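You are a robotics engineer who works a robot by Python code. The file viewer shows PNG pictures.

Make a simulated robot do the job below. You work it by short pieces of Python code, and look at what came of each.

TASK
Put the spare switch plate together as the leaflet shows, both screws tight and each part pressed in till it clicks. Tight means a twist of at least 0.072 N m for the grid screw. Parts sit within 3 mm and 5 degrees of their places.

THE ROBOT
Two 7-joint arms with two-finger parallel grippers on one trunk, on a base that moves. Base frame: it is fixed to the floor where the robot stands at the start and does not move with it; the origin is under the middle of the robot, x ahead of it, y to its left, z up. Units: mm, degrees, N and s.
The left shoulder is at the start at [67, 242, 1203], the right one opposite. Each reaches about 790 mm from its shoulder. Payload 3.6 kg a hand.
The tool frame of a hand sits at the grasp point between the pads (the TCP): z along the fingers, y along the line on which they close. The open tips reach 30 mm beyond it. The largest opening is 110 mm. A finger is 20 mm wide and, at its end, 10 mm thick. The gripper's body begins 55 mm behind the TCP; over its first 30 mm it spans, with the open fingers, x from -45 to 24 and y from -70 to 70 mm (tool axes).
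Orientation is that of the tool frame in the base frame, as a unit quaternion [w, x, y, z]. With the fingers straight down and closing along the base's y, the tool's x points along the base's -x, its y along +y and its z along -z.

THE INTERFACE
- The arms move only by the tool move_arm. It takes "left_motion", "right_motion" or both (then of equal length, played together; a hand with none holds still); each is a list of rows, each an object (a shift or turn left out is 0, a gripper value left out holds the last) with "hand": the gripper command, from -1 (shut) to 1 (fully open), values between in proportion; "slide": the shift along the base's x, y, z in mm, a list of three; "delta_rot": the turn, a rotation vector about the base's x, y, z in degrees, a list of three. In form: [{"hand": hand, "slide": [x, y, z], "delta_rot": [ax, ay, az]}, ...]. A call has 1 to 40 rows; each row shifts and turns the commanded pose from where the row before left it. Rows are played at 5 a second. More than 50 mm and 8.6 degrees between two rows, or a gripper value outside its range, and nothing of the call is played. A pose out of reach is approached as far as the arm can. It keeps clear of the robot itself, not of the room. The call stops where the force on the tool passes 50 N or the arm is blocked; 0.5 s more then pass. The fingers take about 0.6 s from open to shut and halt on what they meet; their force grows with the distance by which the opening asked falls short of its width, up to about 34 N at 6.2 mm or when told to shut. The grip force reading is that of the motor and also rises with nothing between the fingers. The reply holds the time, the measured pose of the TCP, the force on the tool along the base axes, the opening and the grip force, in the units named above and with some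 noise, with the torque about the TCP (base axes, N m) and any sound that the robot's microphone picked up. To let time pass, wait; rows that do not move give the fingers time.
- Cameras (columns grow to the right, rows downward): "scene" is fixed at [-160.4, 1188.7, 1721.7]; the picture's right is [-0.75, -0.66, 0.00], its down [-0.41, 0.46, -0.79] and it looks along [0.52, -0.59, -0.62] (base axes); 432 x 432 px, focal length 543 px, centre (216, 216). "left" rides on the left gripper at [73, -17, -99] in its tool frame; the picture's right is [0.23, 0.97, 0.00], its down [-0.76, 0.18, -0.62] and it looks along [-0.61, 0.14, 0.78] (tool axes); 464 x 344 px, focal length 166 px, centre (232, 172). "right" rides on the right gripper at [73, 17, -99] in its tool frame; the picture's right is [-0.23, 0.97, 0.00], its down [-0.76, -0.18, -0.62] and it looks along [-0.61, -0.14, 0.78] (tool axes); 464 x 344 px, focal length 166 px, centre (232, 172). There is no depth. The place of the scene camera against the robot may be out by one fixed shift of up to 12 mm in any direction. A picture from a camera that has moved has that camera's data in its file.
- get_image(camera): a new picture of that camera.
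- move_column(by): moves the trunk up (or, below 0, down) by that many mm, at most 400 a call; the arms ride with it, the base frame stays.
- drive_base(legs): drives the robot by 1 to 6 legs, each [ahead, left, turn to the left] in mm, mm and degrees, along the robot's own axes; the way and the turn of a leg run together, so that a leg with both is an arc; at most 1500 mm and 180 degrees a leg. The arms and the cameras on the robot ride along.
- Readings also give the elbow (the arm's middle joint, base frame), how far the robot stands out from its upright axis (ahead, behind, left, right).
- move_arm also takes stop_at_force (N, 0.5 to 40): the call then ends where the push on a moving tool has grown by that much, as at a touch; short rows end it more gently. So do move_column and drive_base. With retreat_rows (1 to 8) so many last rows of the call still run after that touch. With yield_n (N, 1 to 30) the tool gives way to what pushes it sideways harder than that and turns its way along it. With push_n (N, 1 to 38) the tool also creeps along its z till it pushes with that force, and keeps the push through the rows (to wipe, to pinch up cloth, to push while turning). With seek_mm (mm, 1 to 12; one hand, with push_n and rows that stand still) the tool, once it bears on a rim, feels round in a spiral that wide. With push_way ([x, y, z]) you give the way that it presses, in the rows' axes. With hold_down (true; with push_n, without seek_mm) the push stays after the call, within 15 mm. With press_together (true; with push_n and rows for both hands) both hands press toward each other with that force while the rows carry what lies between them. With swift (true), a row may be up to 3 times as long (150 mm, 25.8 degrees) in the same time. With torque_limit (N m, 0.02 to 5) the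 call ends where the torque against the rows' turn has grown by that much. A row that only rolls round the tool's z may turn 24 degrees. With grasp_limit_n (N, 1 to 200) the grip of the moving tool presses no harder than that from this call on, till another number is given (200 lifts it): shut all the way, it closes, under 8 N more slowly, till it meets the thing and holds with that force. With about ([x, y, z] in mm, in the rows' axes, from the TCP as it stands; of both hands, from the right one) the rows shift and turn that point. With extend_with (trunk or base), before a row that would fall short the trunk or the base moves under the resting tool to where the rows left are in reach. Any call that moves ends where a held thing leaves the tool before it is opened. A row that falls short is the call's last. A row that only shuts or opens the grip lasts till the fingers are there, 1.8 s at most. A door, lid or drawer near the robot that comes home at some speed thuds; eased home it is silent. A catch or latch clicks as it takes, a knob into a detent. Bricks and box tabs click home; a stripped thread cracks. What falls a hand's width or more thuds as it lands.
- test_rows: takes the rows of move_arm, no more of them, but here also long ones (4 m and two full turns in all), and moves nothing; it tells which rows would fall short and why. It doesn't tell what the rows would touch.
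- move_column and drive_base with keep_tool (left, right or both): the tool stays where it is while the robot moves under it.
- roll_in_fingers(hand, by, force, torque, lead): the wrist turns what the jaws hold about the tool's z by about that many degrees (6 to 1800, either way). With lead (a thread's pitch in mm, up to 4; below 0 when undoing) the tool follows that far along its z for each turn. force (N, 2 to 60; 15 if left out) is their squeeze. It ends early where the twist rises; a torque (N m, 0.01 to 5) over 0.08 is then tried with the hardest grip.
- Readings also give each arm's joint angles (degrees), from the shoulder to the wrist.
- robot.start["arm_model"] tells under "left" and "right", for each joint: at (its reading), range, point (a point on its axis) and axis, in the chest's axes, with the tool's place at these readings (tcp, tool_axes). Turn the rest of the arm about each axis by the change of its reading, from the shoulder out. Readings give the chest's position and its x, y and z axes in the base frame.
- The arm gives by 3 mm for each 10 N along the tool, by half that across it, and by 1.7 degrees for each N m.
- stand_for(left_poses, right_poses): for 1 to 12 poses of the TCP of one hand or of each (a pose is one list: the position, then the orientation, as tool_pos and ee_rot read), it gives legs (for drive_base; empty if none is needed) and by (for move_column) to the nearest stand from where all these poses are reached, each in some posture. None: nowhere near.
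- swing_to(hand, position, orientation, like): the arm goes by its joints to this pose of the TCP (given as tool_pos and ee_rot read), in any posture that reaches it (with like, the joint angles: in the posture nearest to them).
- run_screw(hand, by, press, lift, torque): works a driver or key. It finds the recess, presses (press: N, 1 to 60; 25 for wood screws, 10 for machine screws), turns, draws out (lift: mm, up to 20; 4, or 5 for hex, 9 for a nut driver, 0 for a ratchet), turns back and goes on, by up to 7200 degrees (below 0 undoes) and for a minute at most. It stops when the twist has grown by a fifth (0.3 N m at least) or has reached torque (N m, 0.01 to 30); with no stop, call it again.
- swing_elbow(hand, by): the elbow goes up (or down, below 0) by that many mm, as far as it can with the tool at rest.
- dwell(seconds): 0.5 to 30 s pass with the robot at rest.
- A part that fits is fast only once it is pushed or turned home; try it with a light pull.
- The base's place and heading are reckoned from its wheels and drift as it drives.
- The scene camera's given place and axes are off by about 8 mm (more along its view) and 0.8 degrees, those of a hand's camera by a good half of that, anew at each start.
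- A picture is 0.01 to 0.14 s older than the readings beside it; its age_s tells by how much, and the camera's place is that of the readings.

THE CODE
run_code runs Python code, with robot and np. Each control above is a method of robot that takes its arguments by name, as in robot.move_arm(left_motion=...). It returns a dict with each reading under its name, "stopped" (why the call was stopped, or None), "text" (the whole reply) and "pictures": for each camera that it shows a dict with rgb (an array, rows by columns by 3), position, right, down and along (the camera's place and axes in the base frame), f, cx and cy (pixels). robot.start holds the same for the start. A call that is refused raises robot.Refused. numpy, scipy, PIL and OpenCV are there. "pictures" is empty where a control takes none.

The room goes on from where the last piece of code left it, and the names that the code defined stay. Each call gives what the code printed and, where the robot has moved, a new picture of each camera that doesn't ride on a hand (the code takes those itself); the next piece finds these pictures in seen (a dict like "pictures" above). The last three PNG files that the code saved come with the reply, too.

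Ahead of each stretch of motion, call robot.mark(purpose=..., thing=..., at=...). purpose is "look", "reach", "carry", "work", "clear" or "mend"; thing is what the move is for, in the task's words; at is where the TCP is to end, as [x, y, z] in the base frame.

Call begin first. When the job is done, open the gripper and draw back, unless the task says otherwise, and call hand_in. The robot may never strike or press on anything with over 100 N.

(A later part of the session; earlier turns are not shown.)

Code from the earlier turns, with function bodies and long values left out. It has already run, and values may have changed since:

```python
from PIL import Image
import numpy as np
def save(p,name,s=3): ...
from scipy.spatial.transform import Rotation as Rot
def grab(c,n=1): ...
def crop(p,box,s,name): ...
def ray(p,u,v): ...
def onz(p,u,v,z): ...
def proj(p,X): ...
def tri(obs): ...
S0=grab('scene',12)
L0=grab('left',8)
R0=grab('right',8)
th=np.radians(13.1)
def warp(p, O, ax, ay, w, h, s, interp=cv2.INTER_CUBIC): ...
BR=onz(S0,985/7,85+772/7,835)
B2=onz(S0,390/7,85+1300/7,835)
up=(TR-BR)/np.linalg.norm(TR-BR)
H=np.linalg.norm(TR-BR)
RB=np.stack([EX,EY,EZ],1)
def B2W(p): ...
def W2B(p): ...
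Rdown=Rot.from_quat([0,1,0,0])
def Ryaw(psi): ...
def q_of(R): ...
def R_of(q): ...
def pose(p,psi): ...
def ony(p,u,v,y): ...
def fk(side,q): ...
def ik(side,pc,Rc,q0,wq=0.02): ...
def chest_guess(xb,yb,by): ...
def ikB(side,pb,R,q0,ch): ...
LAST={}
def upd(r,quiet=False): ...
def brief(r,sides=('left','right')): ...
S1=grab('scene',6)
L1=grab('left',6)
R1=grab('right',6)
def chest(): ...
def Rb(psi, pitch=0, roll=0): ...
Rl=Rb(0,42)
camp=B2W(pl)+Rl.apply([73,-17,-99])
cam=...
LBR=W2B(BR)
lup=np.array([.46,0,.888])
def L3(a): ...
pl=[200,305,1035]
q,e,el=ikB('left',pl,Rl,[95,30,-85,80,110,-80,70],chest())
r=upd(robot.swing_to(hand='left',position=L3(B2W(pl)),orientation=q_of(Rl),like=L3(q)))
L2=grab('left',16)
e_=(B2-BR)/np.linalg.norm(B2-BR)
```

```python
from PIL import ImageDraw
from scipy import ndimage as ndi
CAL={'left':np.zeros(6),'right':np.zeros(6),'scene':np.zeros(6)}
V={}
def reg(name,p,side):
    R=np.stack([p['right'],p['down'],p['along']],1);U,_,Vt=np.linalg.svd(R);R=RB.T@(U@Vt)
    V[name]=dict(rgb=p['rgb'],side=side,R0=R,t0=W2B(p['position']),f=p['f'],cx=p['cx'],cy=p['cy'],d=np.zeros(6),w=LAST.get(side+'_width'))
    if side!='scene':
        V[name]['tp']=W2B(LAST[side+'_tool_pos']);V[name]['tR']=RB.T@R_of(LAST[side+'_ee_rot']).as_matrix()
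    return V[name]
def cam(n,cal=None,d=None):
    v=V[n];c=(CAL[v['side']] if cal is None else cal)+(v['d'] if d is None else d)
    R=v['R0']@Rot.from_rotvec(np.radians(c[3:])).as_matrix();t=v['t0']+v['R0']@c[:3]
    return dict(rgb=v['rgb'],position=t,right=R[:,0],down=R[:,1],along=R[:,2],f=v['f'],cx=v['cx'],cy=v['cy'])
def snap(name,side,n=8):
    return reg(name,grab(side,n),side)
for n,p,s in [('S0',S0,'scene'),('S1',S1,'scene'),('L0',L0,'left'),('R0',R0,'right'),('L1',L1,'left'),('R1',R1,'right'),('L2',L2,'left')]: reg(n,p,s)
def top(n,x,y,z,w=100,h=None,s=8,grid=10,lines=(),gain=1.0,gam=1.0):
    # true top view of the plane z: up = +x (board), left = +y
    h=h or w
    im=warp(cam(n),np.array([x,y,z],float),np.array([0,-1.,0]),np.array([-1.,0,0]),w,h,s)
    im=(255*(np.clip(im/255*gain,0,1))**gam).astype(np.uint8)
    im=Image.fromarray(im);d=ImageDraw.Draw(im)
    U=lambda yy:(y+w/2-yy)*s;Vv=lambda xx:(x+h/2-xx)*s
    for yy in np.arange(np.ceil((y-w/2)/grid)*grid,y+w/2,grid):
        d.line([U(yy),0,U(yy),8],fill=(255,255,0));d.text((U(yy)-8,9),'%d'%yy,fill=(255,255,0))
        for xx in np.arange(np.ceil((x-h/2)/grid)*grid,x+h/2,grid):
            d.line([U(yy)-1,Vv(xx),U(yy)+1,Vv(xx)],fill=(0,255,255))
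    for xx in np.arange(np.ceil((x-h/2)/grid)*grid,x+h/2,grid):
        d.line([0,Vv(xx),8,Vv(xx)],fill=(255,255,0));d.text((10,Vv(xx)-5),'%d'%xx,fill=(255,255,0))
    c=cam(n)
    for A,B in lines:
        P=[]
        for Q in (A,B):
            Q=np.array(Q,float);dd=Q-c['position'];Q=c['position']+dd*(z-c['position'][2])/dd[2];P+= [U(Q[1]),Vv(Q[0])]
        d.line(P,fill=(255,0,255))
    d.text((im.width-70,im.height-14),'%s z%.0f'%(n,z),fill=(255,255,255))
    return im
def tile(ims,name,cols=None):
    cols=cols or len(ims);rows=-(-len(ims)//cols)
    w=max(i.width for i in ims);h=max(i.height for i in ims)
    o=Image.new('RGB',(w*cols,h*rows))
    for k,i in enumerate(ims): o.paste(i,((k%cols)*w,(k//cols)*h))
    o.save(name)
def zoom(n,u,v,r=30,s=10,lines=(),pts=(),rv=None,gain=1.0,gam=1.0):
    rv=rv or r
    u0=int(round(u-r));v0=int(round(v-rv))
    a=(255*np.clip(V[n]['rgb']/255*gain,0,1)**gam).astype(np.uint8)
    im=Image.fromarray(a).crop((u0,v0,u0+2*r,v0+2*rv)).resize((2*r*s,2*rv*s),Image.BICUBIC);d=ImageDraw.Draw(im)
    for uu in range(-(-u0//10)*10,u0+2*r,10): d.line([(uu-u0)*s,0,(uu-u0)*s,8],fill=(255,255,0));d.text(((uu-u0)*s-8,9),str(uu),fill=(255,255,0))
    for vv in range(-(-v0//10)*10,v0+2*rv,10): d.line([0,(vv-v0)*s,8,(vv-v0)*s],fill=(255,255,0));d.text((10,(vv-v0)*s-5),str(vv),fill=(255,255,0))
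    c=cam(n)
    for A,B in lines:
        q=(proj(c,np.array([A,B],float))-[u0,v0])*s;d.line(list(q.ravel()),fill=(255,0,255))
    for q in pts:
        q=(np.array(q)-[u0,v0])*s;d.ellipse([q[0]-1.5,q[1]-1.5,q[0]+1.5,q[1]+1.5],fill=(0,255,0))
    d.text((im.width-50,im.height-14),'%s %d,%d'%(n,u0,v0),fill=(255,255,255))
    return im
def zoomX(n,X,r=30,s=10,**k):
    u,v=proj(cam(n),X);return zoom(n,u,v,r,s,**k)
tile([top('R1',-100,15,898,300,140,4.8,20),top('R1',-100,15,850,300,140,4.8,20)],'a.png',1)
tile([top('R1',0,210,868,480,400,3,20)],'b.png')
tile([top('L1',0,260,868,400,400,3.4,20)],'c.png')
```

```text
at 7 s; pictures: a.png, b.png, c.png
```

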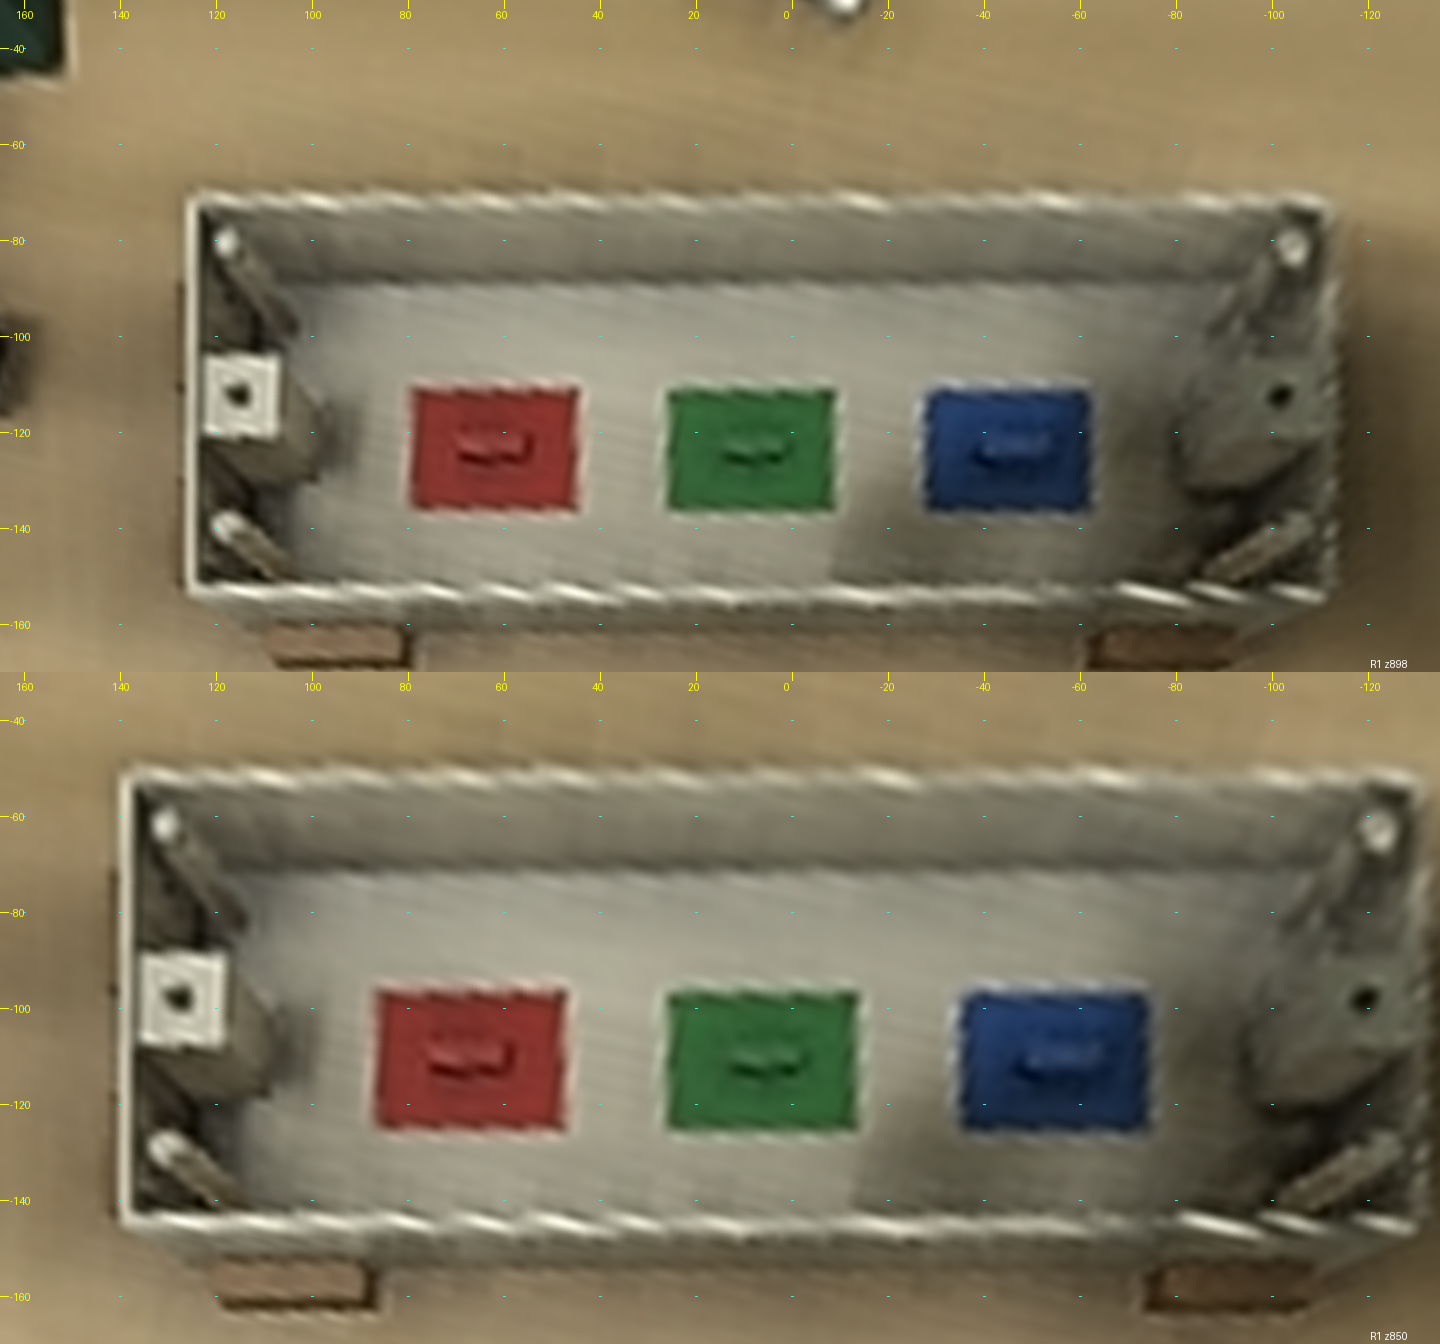

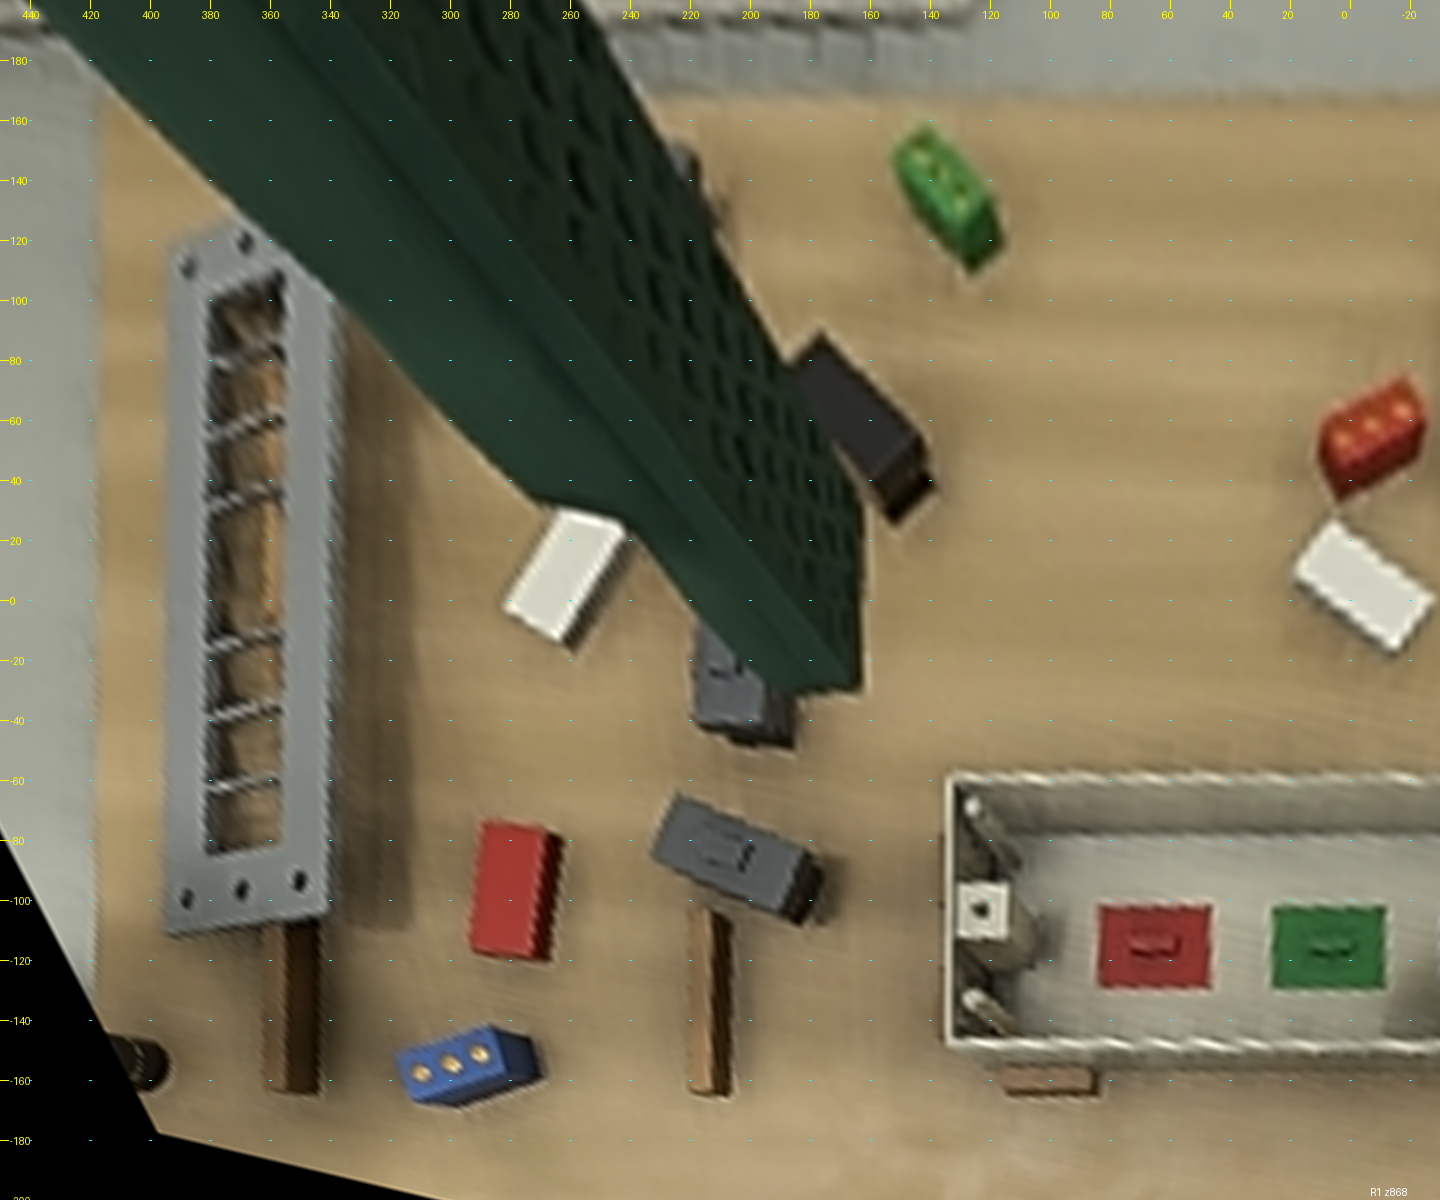

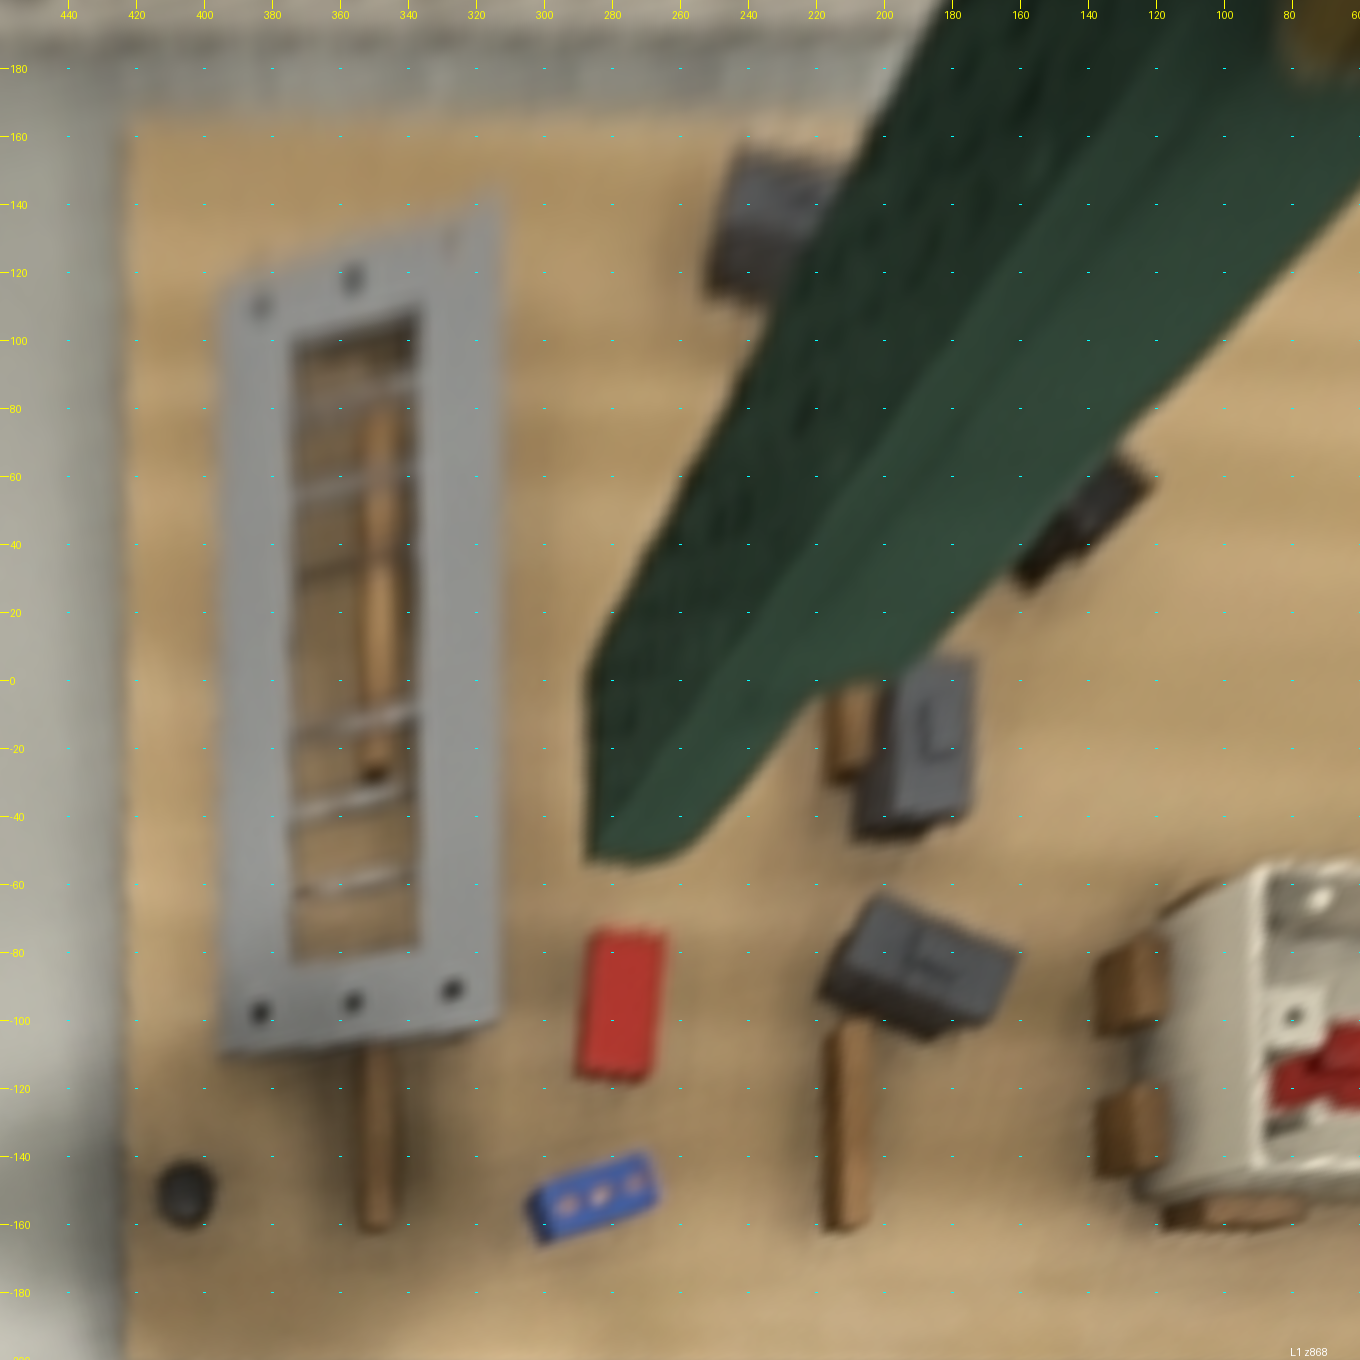

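```python
from scipy.spatial.transform import Slerp
RBr=Rot.from_matrix(RB)
def RB_(psi,pitch=0,roll=0):
    # tool orientation in the board frame
    return Rot.from_euler('xy',[roll,-pitch],degrees=True)*Rot.from_euler('z',psi,degrees=True)*Rdown
def cur(s): return W2B(LAST[s+'_tool_pos']),RBr.inv()*R_of(LAST[s+'_ee_rot'])
GR={'left':110.,'right':110.}
def gcmd(w): return float(np.clip(w/55.-1,-1,1))
def plan(s,wps,v=200,blend=40,nmin=1,wmax=8.3,start=None,ease=True):
    # wps: list of (pos, Rot or None, width or None); corners are rounded
    p0,R0_=start or cur(s)
    P=[np.array(p0,float)];Rs=[R0_];G=[GR[s]]
    for w in wps:
        w=tuple(w)+(None,)*(3-len(w))
        P.append(P[-1] if w[0] is None else np.array(w[0],float));Rs.append(Rs[-1] if w[1] is None else w[1]);G.append(G[-1] if w[2] is None else w[2])
    n=len(P)-1;P=np.array(P);sl=Slerp(np.arange(n+1),Rot.concatenate(Rs))
    t=np.linspace(0,n,200*n+1)
    X=np.stack([np.interp(t,np.arange(n+1),P[:,k]) for k in range(3)],1)
    Ls=np.linalg.norm(np.diff(P,axis=0),axis=1)
    for i in range(1,n):
        if min(Ls[i-1],Ls[i])<1e-3: continue
        a=min(blend,0.5*Ls[i-1])/Ls[i-1];b=min(blend,0.5*Ls[i])/Ls[i]
        A=P[i]+(P[i-1]-P[i])*a;B=P[i]+(P[i+1]-P[i])*b
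        m=(t>=i-a)&(t<=i+b);u=np.where(t[m]<i,0.5*(t[m]-i+a)/a,0.5+0.5*(t[m]-i)/b)[:,None]
        X[m]=(1-u)**2*A+2*u*(1-u)*P[i]+u**2*B
    Rr=sl(t);dang=np.degrees((Rr[1:]*Rr[:-1].inv()).magnitude());dl=np.linalg.norm(np.diff(X,axis=0),axis=1)
    c=np.r_[0,np.cumsum(np.maximum(dl/min(v/5,48),dang/wmax)+1e-9)]
    N=max(nmin,int(np.ceil(c[-1]+(1.7 if ease and c[-1]>1.5 else 0))))
    wt=np.ones(N)
    if ease and N>=4: wt[0]=0.5;wt[-1]=0.25;wt[-2]=0.65
    cs=np.r_[0,np.cumsum(wt)];cs=cs/cs[-1]*c[-1]
    tt=np.clip(np.interp(cs,c,t),0,n)
    Xs=np.stack([np.interp(tt,t,X[:,k]) for k in range(3)],1);Rq=sl(tt);Gs=np.interp(tt,np.arange(n+1),G)
    rows=[]
    for i in range(N):
        row={'slide':L3(RB@(Xs[i+1]-Xs[i])),'delta_rot':L3(RB@np.degrees((Rq[i+1]*Rq[i].inv()).as_rotvec()))}
        if abs(Gs[i+1]-Gs[i])>1e-6: row['hand']=gcmd(Gs[i+1])
        rows.append(row)
    return rows,G[-1]
def test(left=None,right=None,**k):
    a={}
    if left: a['left_motion']=plan('left',left,**k)[0]
    if right: a['right_motion']=plan('right',right,**k)[0]
    if len(a)==2:
        n=max(map(len,a.values()))
        for kk in a: a[kk]+=[{}]*(n-len(a[kk]))
    print([len(x) for x in a.values()],robot.test_rows(**a)['text'])
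def go(left=None,right=None,v=200,blend=40,nmin=1,hold=0,delay={},ease=True,**kw):
    a={};g={}
    for s,w in (('left',left),('right',right)):
        if w:
            rows,g[s]=plan(s,w,v,blend,nmin,ease=ease);a[s+'_motion']=[{'slide':[0,0,0]}]*delay.get(s,0)+rows
    n=max(map(len,a.values()))+hold
    for kk in a: a[kk]+=[{'slide':[0,0,0]}]*(n-len(a[kk]))
    r=robot.move_arm(**a,**kw);GR.update(g);upd(r,True);brief(r,tuple(g));return r
def mark(purpose,thing,at): robot.mark(purpose=purpose,thing=thing,at=L3(B2W(at)))
w=[([57,-9,945],RB_(-60),50)]
test(right=w)
mark('reach','red terminal block',[57,-9,880])
go(right=w)
snap('R2','right')
save(V['R2'],'a.png')
tile([top('R2',57,-9,865,100,100,8)],'b.png')
```

```text
[9] every row is in reach
stopped: None | right joints allow a turn about the tool's z of: [280.0, -80.0] | t 10.6
  right pB [ 57.15  -7.65 945.4 ] ypr [-60.02   0.06  -0.15] F [-0.13  0.34  0.8 ] T [-0.01  0.   -0.03] w 50.3 0.0 q [ 110.    9. -105.   75. -106.   95.  -85.]
at 11 s; pictures: scene, a.png, b.png
```

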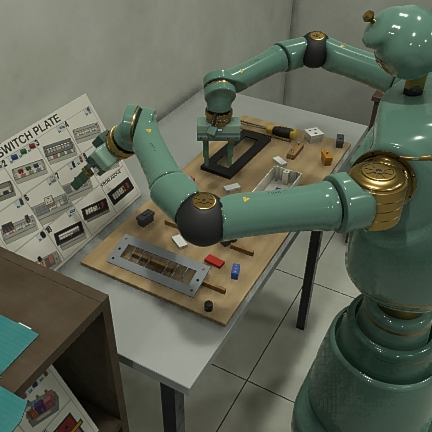

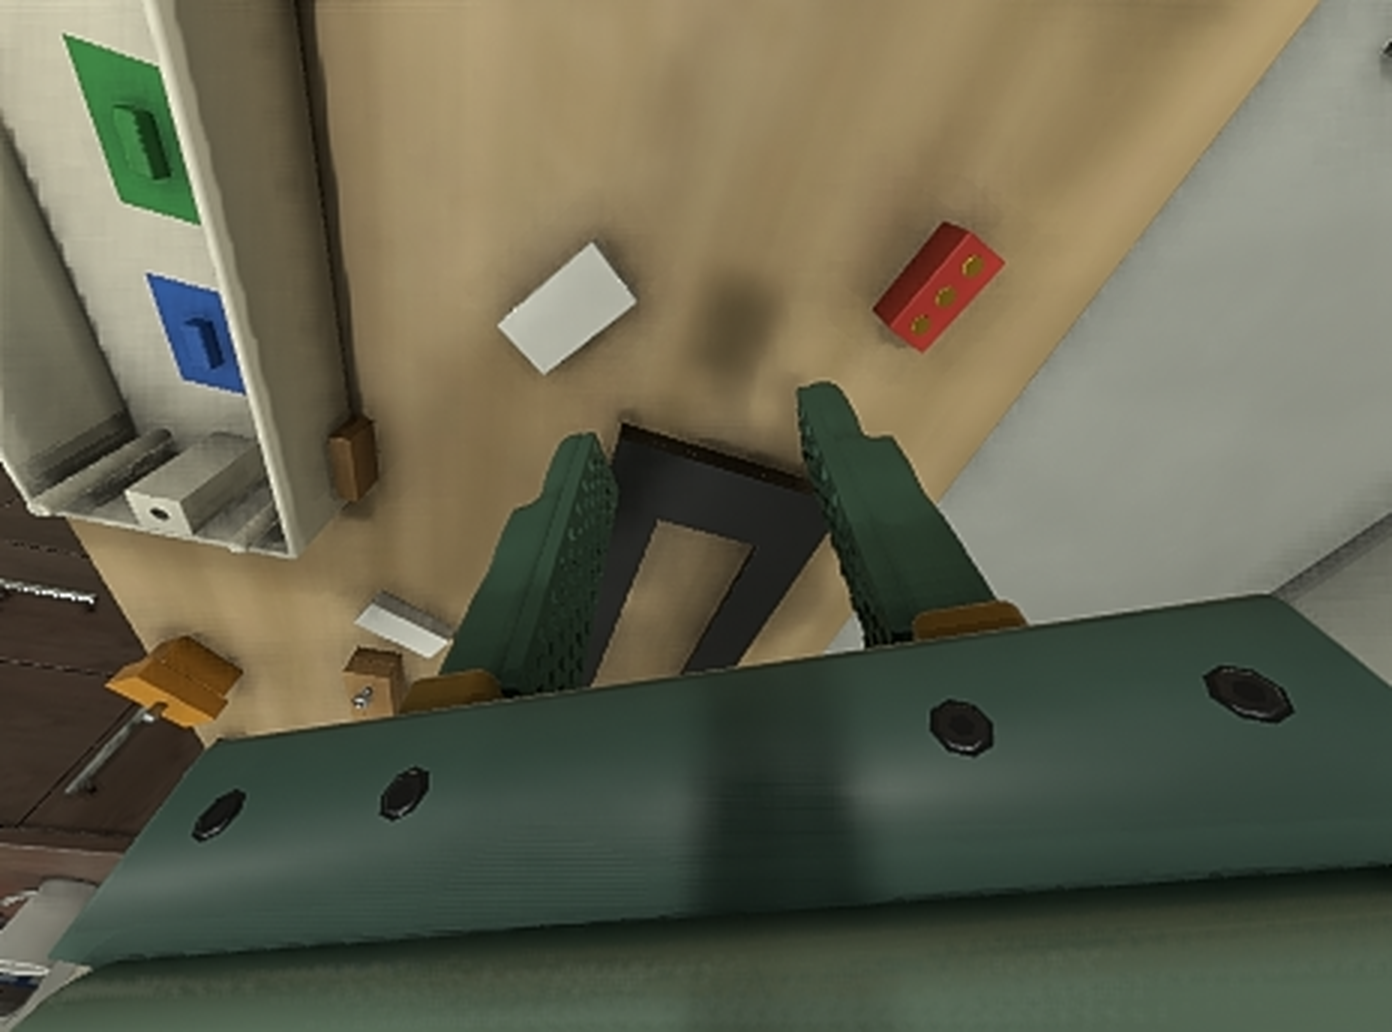

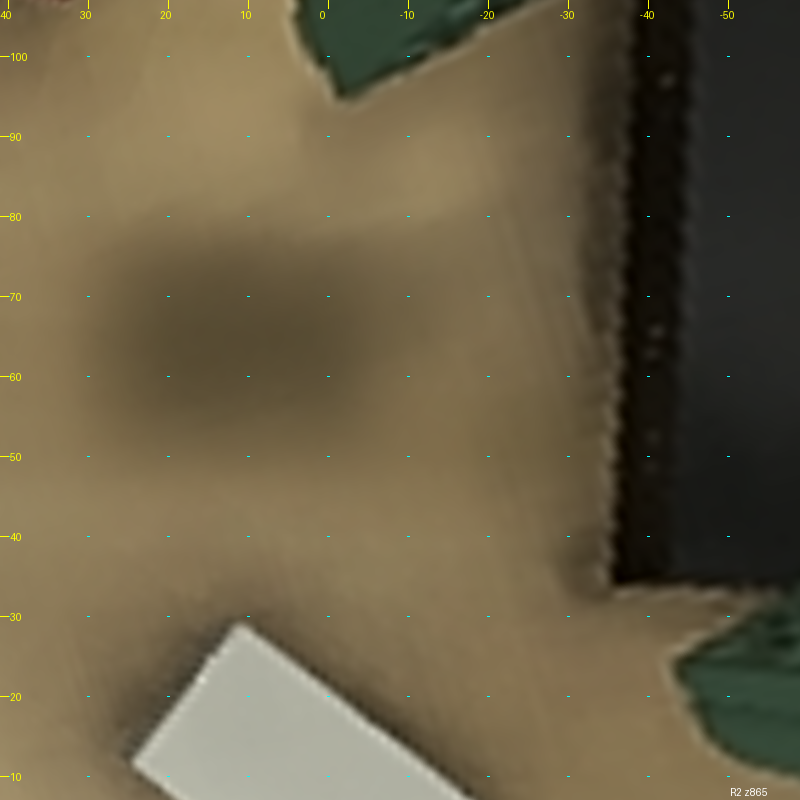

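```python
print(LAST['text'])
snap('S2','scene',8)
tile([zoom('S0',220,220,130,5,rv=110),zoom('S2',220,220,130,5,rv=110)],'a.png',1)
tile([top('R2',80,0,865,200,200,5)],'b.png')
```

```text
time_s: 10.6
left_tool_pos: [720.0, 592.5, 1034.6]
left_ee_rot: [0.354, -0.105, 0.928, 0.04]
left_wrist_force: [-0.7, 0.6, 0.3]
left_wrist_torque: [-0.02, 0.02, -0.04]
left_width: 110.0
left_finger_force: 0.1
left_joint angles: [99.0, 47.3, -80.6, 86.4, 82.7, -77.6, 65.1]
left_elbow: [329.1, 662.9, 1140.4]
right_tool_pos: [652.4, 255.5, 945.4]
right_ee_rot: [-0.001, 0.398, 0.917, -0.001]
right_wrist_force: [-0.2, 0.3, 0.8]
right_wrist_torque: [-0.01, 0.0, -0.03]
right_width: 50.3
right_finger_force: 0.0
right_joint angles: [110.0, 8.7, -104.8, 75.4, -106.3, 95.2, -84.8]
right_elbow: [560.9, -16.0, 1182.9]
right joints allow a turn about the tool's z of: [280.0, -80.0]
trunk travel left (down, up): [-258.0, 505.0]
robot x, y, heading: [115.0, 151.0, 12.9]
stands out: [716.0, 305.0, 522.0, 332.0]
chest position: [181.6, 168.4, 1144.6]
chest axes: [[0.9577, 0.2172, -0.1888], [-0.2213, 0.9752, -0.0002], [0.1841, 0.0419, 0.982]]
at 11 s; pictures: b.png
```

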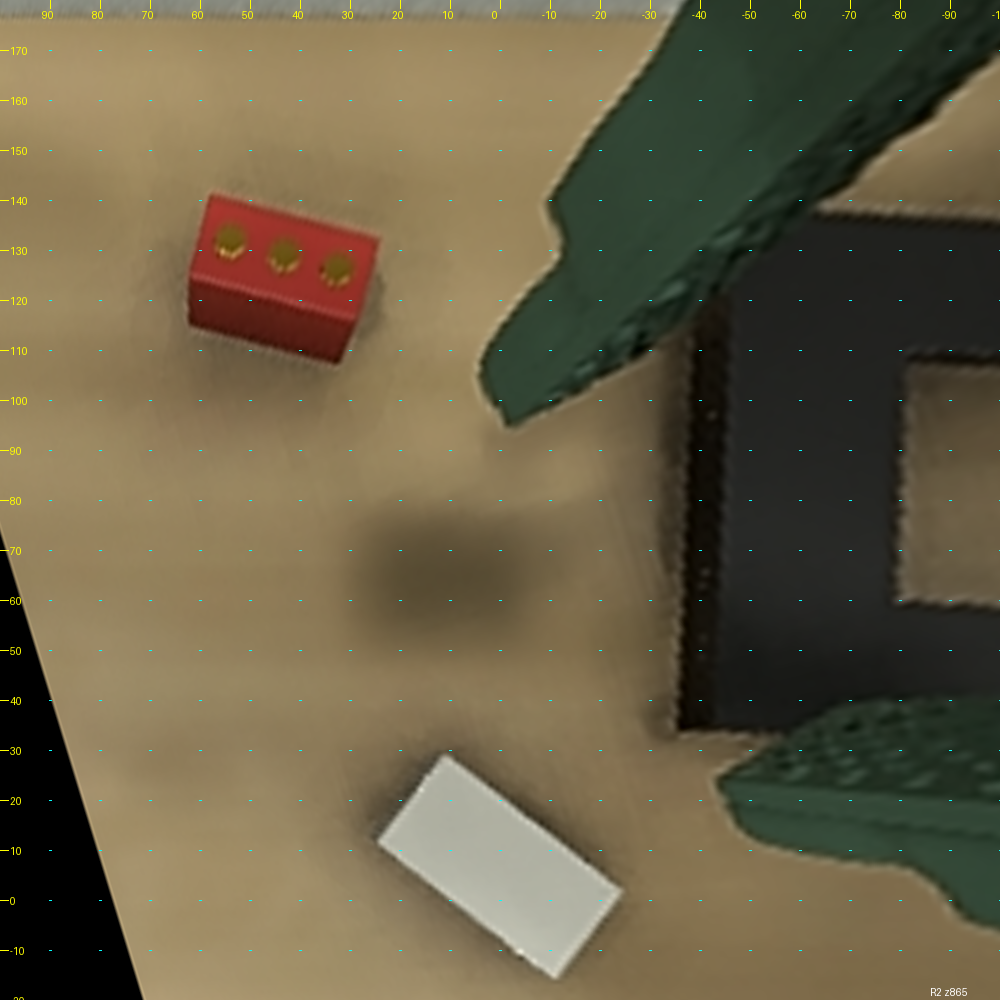

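View /workdir/runs/start0/a.png

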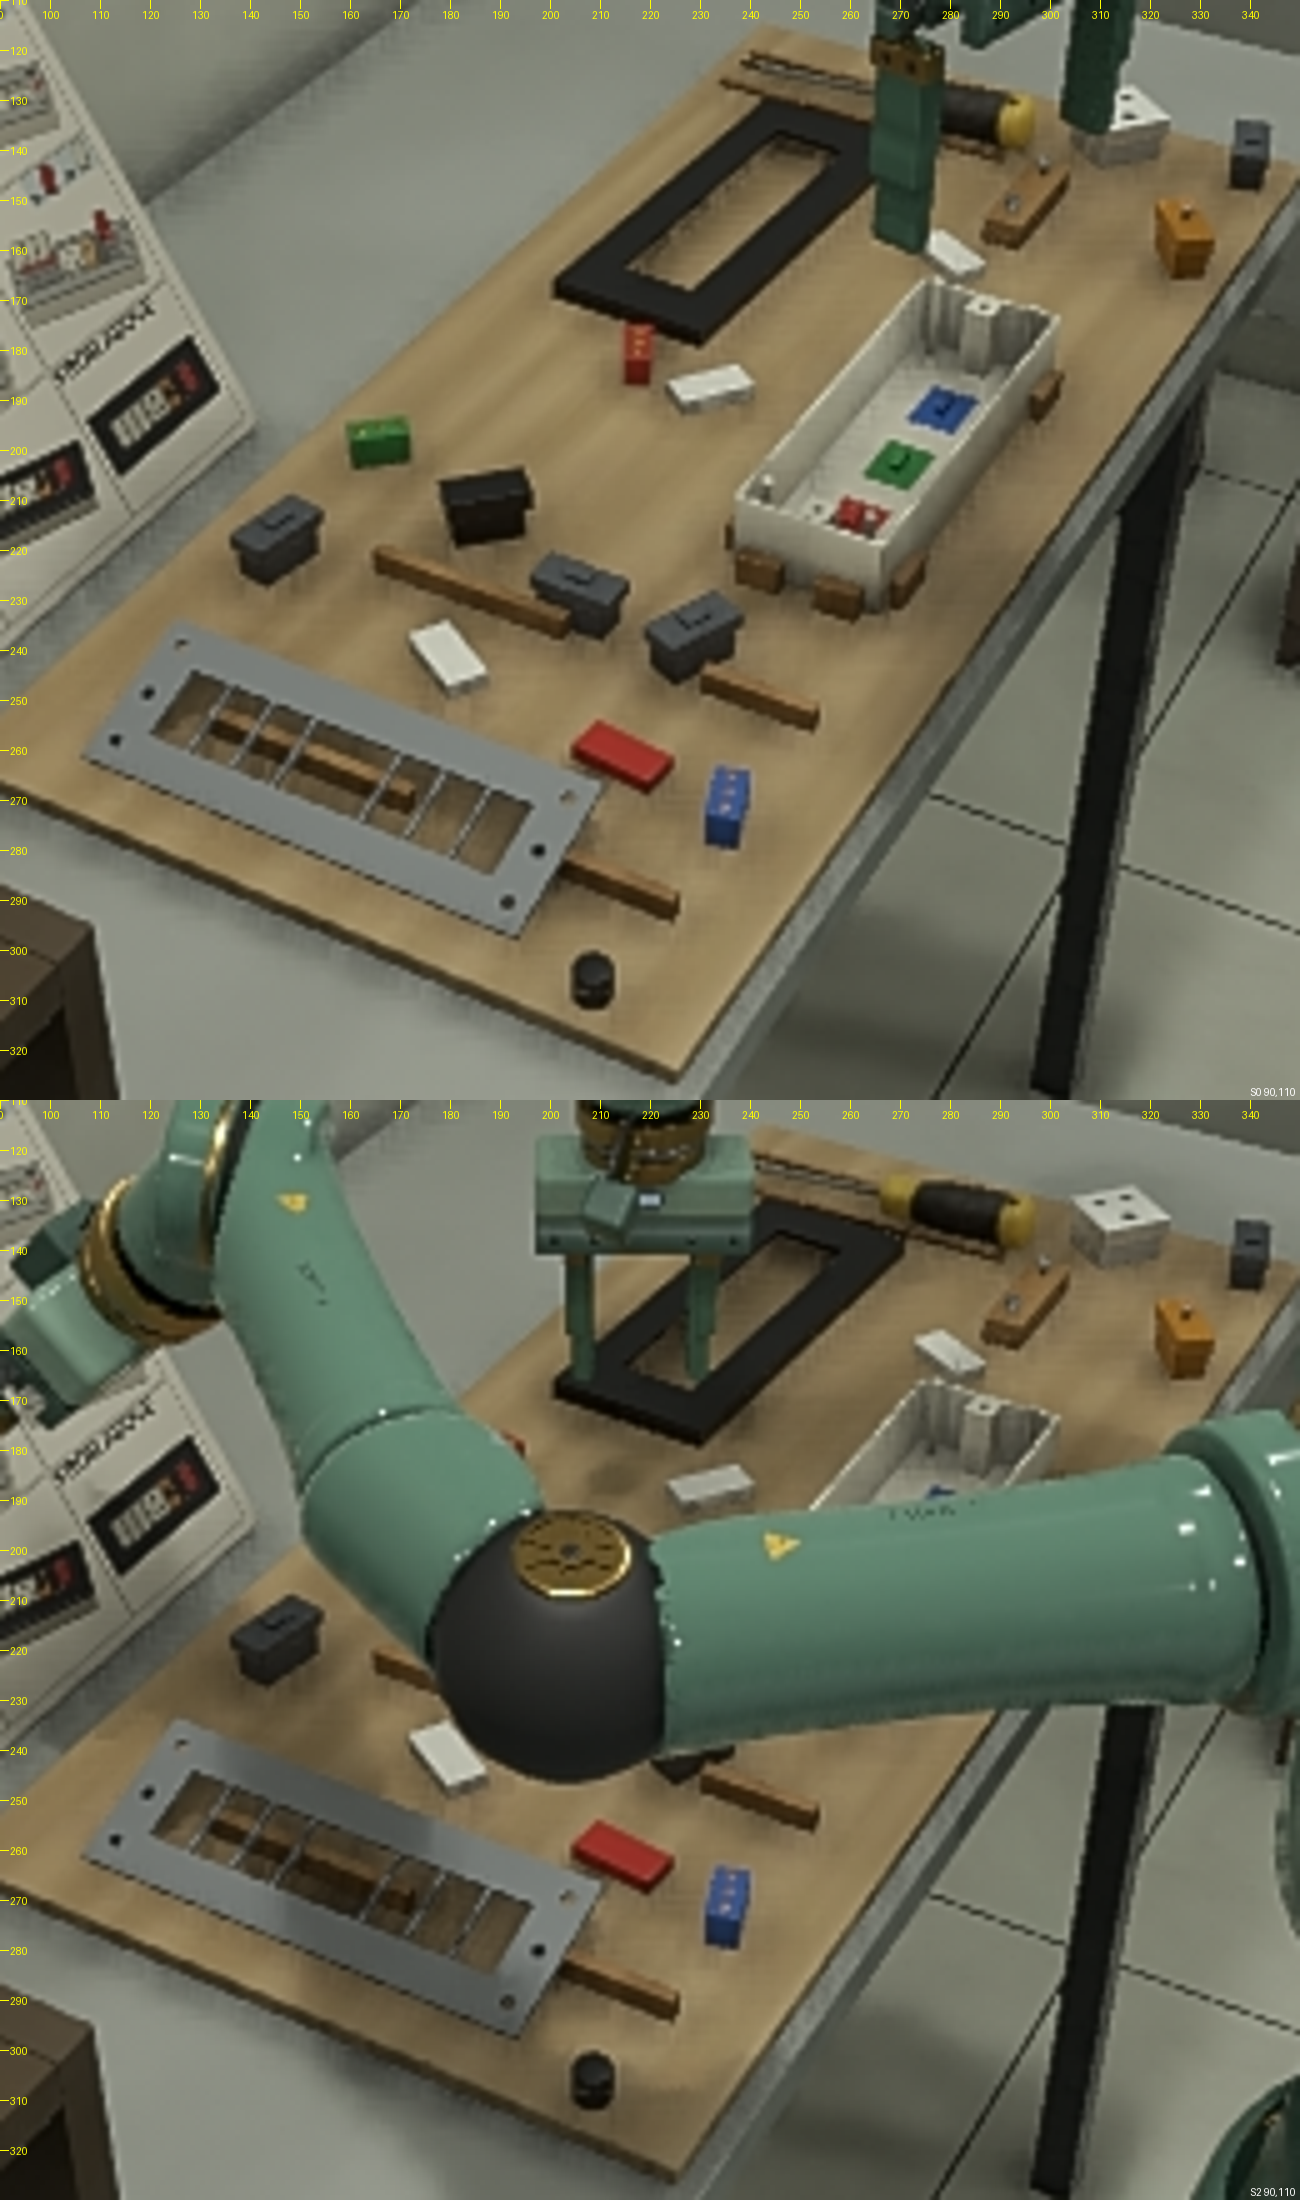

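```python
src='''
import numpy as np, cv2
from scipy import ndimage as ndi
from scipy.optimize import least_squares
from scipy.spatial.transform import Rotation as Rot
SG=np.array([[1,1],[-1,1],[-1,-1],[1,-1]],float)
def rz(a):
    a=np.radians(a);c,s=np.cos(a),np.sin(a);return np.array([[c,-s,0],[s,c,0],[0,0,1.]])
def rxyz(r): return Rot.from_rotvec(np.radians(r)).as_matrix()
def cub(cx,cy,sx,sy,z0,z1,use='tv',occ=True):
    return dict(c=np.array([cx,cy,(z0+z1)/2]),h=np.array([sx/2,sy/2,(z1-z0)/2]),use=use,occ=occ)
def cub_edges(b):
    c,h=b['c'],b['h'];T=np.c_[SG*h[:2],np.full(4,h[2])]+c;B=T-[0,0,2*h[2]];E=[]
    if 't' in b['use']: E+=[(T[i],T[(i+1)%4]) for i in range(4)]
    if 'v' in b['use']: E+=[(T[i],B[i]) for i in range(4)]
    if 'b' in b['use']: E+=[(B[i],B[(i+1)%4]) for i in range(4)]
    return E
def circ(cx,cy,z,r,n=12):
    a=np.arange(n+1)*2*np.pi/n;r=r/np.cos(np.pi/n)**0.67;p=np.c_[cx+r*np.cos(a),cy+r*np.sin(a),np.full(n+1,z)]
    return [(p[i],p[i+1]) for i in range(n)]
def hits(o,X,R,t,b,grow):
    # does the sight line from o to X pass through the cuboid b (pose R,t)?
    ol=R.T@(o-t)-b['c'];D=(X-o)@R;h=np.maximum(b['h']+grow,1e-3)
    with np.errstate(divide='ignore',invalid='ignore'):
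        t1=(-h-ol)/D;t2=(h-ol)/D
    lo=np.minimum(t1,t2).max(1);hi=np.maximum(t1,t2).min(1)
    return (lo<hi)&(lo<1)&(hi>0)
'''
exec(src)
P=dict(zb=845.,brx=-12.,bry=0.,brL=850.,brW=380.,bra=0.,
 bx=-111.,by=6.5,ba=0.,bL=240.,bW=84.,bH=50.,bT=2.5,sz=4.,sL=39.,sW=29.,sP=60.,ribL=16.,ribW=5.,ribH=5.,hY=109.,bossH=50.,bossW=17.,
 kL=34.,kW=16.,kH=20.,kP=10.5,rL=44.,rW=22.,rH=10.,
 mL=45.,mW=22.,mH=32.,mF=8.,mbL=38.,mbW=18.,stL=16.,stW=5.,stH=5.,
 fL=260.,fW=104.,fH=12.,fT=9.,fwL=192.,fwW=47.,
 ox=0.,oy=0.,oa=0.)
def addp(n,x,y,a):
    P[n+'.x']=float(x);P[n+'.y']=float(y);P[n+'.a']=float(a)
# a: yaw of a part whose long side lies along y at a=0
for n,v in dict(red0=(62,-8,30),red=(129,43,-15),green=(143,135,-55),blue=(-153,287,17),rk1=(15,257,57),rk2=(8,0,-38),rk3=(-48,-200,62),rkR=(-94,277,85),
   swA=(132,228,-10),swB=(-25,196,87),swC=(-89,195,-20),swD=(-170,-385,20),blk=(53,155,-50),dim=(-165,-270,40),face=(83,-175,-2)).items(): addp(n,*v)
def pose_of(P,n):
    R=rz(P[n+'.a'])
    if n+'.rx' in P: R=rxyz([P[n+'.rx'],P[n+'.ry'],0])@R
    return R,np.array([P[n+'.x'],P[n+'.y'],P['zb']+P.get(n+'.z',0)])
KIND={}
def shape(P,n):
    k=KIND[n];ex=[]
    if k=='board':
        return rz(P['bra']),np.array([P['brx'],P['bry'],P['zb']]),[cub(0,0,P['brW'],P['brL'],-8,0,'t',False)],[]
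    if k=='box':
        L,W,H,T=P['bL'],P['bW'],P['bH'],P['bT']
        cs=[cub(s*(W-T)/2,0,T,L,0,H,'') for s in(1,-1)]+[cub(0,s*(L-T)/2,W,T,0,H,'') for s in (1,-1)]
        cs+=[cub(0,0,W,L,0,H,'v',False)]
        for i in(-1,0,1): cs+=[cub(0,i*P['sP'],P['sW'],P['sL'],P['sz']-0.1,P['sz'],'t',False),cub(0,i*P['sP'],P['ribW'],P['ribL'],P['sz'],P['sz']+P['ribH'],'')]
        for s in(1,-1):
            cs+=[cub(0,s*P['hY'],P['bossW'],P['bossW'],0,P['bossH'],'t')]
        return rz(P['ba']),np.array([P['bx'],P['by'],P['zb']]),cs,ex
    R,t=pose_of(P,n)
    if k=='block': cs=[cub(0,0,P['kW'],P['kL'],0,P['kH'])]
    if k=='rocker': cs=[cub(0,0,P['rW'],P['rL'],0,P['rH'],'t')]
    if k in('switch','module'):
        H=P['mH'] if k=='switch' else P['mH2']
        cs=[cub(0,0,P['mW'],P['mL'],P['mH']-P['mF'],H,'tv'),cub(0,0,P['mbW'],P['mbL'],0,P['mH']-P['mF'],'v')]
        if k=='switch': cs+=[cub(0,0,P['stW'],P['stL'],H,H+P['stH'],'')]
    if k=='face':
        L,W,H,T,l,w=[P[x] for x in('fL','fW','fH','fT','fwL','fwW')]
        cs=[cub(0,0,W,L,H-T,H,'tv',False),cub(0,0,w,l,H-T,H,'t',False)]
        cs+=[cub(s*(W+w)/4,0,(W-w)/2,L,H-T,H,'') for s in(1,-1)]+[cub(0,s*(L+l)/4,W,(L-l)/2,H-T,H,'') for s in(1,-1)]
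    if callable(k): cs,ex=k(P)
    return R,t,cs,ex
P['mH2']=36.
KIND.update(board='board',box='box',face='face',blk='module',dim='module')
for n in('red0','red','green','blue'):KIND[n]='block'
for n in('rk1','rk2','rk3','rkR'):KIND[n]='rocker'
for n in('swA','swB','swC','swD'):KIND[n]='switch'
def segs(P,n):
    R,t,cs,ex=shape(P,n);E=[e for b in cs for e in cub_edges(b)]+ex
    return np.array(E)@R.T+t
for s in CAL:
    for i in range(6): P['%s.c%d'%(s,i)]=0.
OLD={'L0','R0'}
def camP(P,n):
    v=V[n];c=np.array([P['%s.c%d'%(v['side'],i)]+P.get('%s.d%d'%(n,i),0) for i in range(6)])
    R=v['R0']@rxyz(c[3:]);t=v['t0']+v['R0']@c[:3]
    if n in OLD: Ro=rz(P['oa']);R=Ro@R;t=Ro@t+[P['ox'],P['oy'],0]
    return dict(rgb=v['rgb'],position=t,right=R[:,0],down=R[:,1],along=R[:,2],f=v['f']*(1+P.get(v['side']+'.f',0)/100),cx=v['cx'],cy=v['cy'])
def cam(n): return camP(P,n)
def hand_cubs(w):
    cs=[cub(-10,0,70,144,-140,-54)]
    for s in(1,-1): cs+=[cub(0,s*(w/2+5),20,10,0,30),cub(0,s*(w/2+9),22,18,-55,2)]
    return cs
PRESENT={}
def gather(n,objs,rad=2.0,step=1.5,minsep=2.2,thr=8):
    v=V[n];c=cam(n);o=c['position'];img=v['rgb'].astype(np.float32)
    occ=[(m,)+shape(P,m)[:3] for m in PRESENT[n]]
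    out=[];allp=[]
    for m in objs:
        S=segs(P,m);q=proj(c,S);dep=((S-o)@c['along']).min(1)
        I=[];U=[]
        for i in range(len(S)):
            if dep[i]<30: continue
            ln=np.linalg.norm(q[i,1]-q[i,0]);k=int(min(ln/step,60))
            if ln<4 and S[i,0,2]==S[i,1,2] and ln>0.8 and np.linalg.norm(S[i,0]-S[i,1])<6: I.append(i);U.append(.5);continue
            if k<3: continue
            mg=min(1.5/ln,0.3);I+=[i]*k;U+=list(np.linspace(mg,1-mg,k))
        if not I: continue
        I=np.array(I);U=np.array(U);X=S[I,0]+(S[I,1]-S[I,0])*U[:,None];x=proj(c,X)
        tg=q[I,1]-q[I,0];tg/=np.linalg.norm(tg,axis=1)[:,None];nr=np.c_[-tg[:,1],tg[:,0]]
        ok=(x[:,0]>5)&(x[:,1]>5)&(x[:,0]<img.shape[1]-5)&(x[:,1]<img.shape[0]-5)
        for mm,R,t,cs in occ:
            for b in cs:
                if b['occ']: ok&=~hits(o,X,R,t,b,-0.15 if mm==m else (1.0 if (m not in NEAR or mm not in NEAR) else -0.15))
        if 'tp' in v:
            for b in hand_cubs(v['w']): ok&=~hits(o,X,v['tR'],v['tp'],b,v.get('grow',2.5))
        if 'mask' in v: ok&=~v['mask'][x[:,1].astype(int).clip(0,img.shape[0]-1),x[:,0].astype(int).clip(0,img.shape[1]-1)]
        I,U,x,nr,tg=I[ok],U[ok],x[ok],nr[ok],tg[ok]
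        if len(I)==0: continue
        dd=x[:,None]-x[None];dn=np.abs((dd*nr[:,None]).sum(2));dt=np.abs((dd*tg[:,None]).sum(2))
        ms=minsep*(1.4 if v['side']=='left' else 1)
        ok=~((dn<ms)&(dt<1.0)&(I[:,None]!=I[None])&(np.abs(nr@nr.T)>0.9)&(dn>0.3)).any(1)
        I,U,x,nr,tg=I[ok],U[ok],x[ok],nr[ok],tg[ok]
        if len(I)==0: continue
        ss=np.arange(-rad-0.75,rad+0.76,0.125)
        pr=0
        for a in(-.7,0,.7):
            pts=(x[:,None]+nr[:,None]*ss[None,:,None]+a*tg[:,None]-0.5).astype(np.float32)
            pr=pr+cv2.remap(img,pts[...,0],pts[...,1],cv2.INTER_CUBIC)/3
        g=np.linalg.norm(pr[:,12:]-pr[:,:-12],axis=2);sg=ss[6:-6]
        j=(g*np.exp(-0.5*(sg/(1.5*rad))**2)).argmax(1);gm=g[np.arange(len(j)),j]
        ok=(j>0)&(j<len(sg)-1)&(gm>thr)
        wv=np.clip(g-0.75*gm[:,None],0,None)*(np.abs(sg[None]-sg[j][:,None])<1.0)
        off=(wv*sg).sum(1)/(wv.sum(1)+1e-9)
        if ok.sum(): out.append((n,m,I[ok],(x+nr*off[:,None])[ok],np.clip(gm[ok]/40,0.3,1)))
    return out
NEAR=set()
PTS=[]
def resid(P,obs):
    C={n:camP(P,n) for n in {o[0] for o in obs}};S={m:segs(P,m) for m in {o[1] for o in obs}};r=[]
    for n,m,I,x,w in obs:
        q=proj(C[n],S[m]);a=q[I,0];tg=q[I,1]-a;tg/=np.linalg.norm(tg,axis=1)[:,None]
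        r.append(((x-a)[:,0]*-tg[:,1]+(x-a)[:,1]*tg[:,0])*w)
    return r
def prior_sig(k):
    if '.c' in k: return (8 if k.startswith('scene') else 4) if int(k[-1])<3 else (0.8 if k.startswith('scene') else 0.45)
    if '.d' in k: return 0.15 if int(k[-1])<3 else 0.05
    return None
def solve(obs,free,sig=0.35,verbose=True,extra=None):
    free=list(dict.fromkeys(free));x0=np.array([P[k] for k in free])
    ps=np.array([prior_sig(k) or 15. for k in free]);pm=np.array([0 if prior_sig(k) else P[k] for k in free])
    x=x0.copy()
    def f(x):
        Q=dict(P);Q.update(zip(free,x));return np.concatenate(resid(Q,obs))/sig,(extra(Q) if extra else np.zeros(0))
    for it in range(4):
        r,e=f(x);J=np.zeros((len(r),len(x)));Je=np.zeros((len(e),len(x)))
        for i in range(len(x)):
            xx=x.copy();xx[i]+=1e-3;rr,ee=f(xx);J[:,i]=(rr-r)/1e-3;Je[:,i]=(ee-e)/1e-3
        dx=np.zeros(len(x))
        for k in range(8):
            w=0.3/(1+(r+J@dx)**2)
            Hh=J.T@(J*w[:,None])+np.diag(1/ps**2)+Je.T@Je;dx=-np.linalg.solve(Hh,J.T@(w*r)+(x-pm)/ps**2+Je.T@e)
        x+=dx
        if np.abs(dx).max()<0.3: break
    P.update(zip(free,map(float,x)));sd=np.sqrt(np.diag(np.linalg.inv(Hh)))
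    if verbose:
        print(' '.join('%s=%.2f(%.2f)'%(k,P[k],s) for k,s in zip(free,sd) if '.d' not in k))
        rs=resid(P,obs);d={}
        for o,r in zip(obs,rs): d.setdefault(o[0],[]).append(r)
        print('  med|r|',{n:(sum(map(len,r)),round(float(np.median(np.abs(np.concatenate(r)))),2)) for n,r in d.items()})
def fit(vo,free,rads=(3,2,1.5),**k):
    for i,rad in enumerate(rads):
        obs=[o for n,objs in vo.items() for o in gather(n,objs,rad)]
        solve(obs,free,sig=0.35*max(1,rad/1.5),verbose=i==len(rads)-1,**k)
    return obs
def vis_lines(n,objs):
    c=cam(n);o=c['position'];out=[]
    for m in objs:
        R,t,cs,ex=shape(P,m);E=np.array([e for b in cs for e in cub_edges(dict(b,use=b['use'] or 't'))]+ex)@R.T+t
        for A,B in E:
            if min((A-o)@c['along'],(B-o)@c['along'])<20: continue
            X=((A+B)/2)[None]
            if not any(hits(o,X,R,t,b,-0.15)[0] for b in cs if b['occ']): out.append((A,B))
    return out
def over(n,objs=None,s=3,obs=(),box=None):
    h,w=V[n]['rgb'].shape[:2];u,v,r,rv=box or (w//2,h//2,w//2,h//2)
    return zoom(n,u,v,r,s,rv=rv,lines=vis_lines(n,objs or PRESENT[n]),pts=[x for o in obs if o[0]==n for x in o[3]])
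def xya(*ns): return [n+s for n in ns for s in('.x','.y','.a')]
def calp(s): return ['%s.c%d'%(s,i) for i in range(6)]
ALL=[n for n in KIND if n!='red']
for n in('S0','L0','R0','L1','R1'): PRESENT[n]=list(ALL)
PRESENT['R2']=[n for n in KIND if n!='red0']
over('R2').save('a.png');over('R1',s=4,box=(232,110,232,110)).save('b.png');over('L1',s=5,box=(130,110,130,110)).save('c.png')
```

```text
at 11 s; pictures: a.png, b.png, c.png
```

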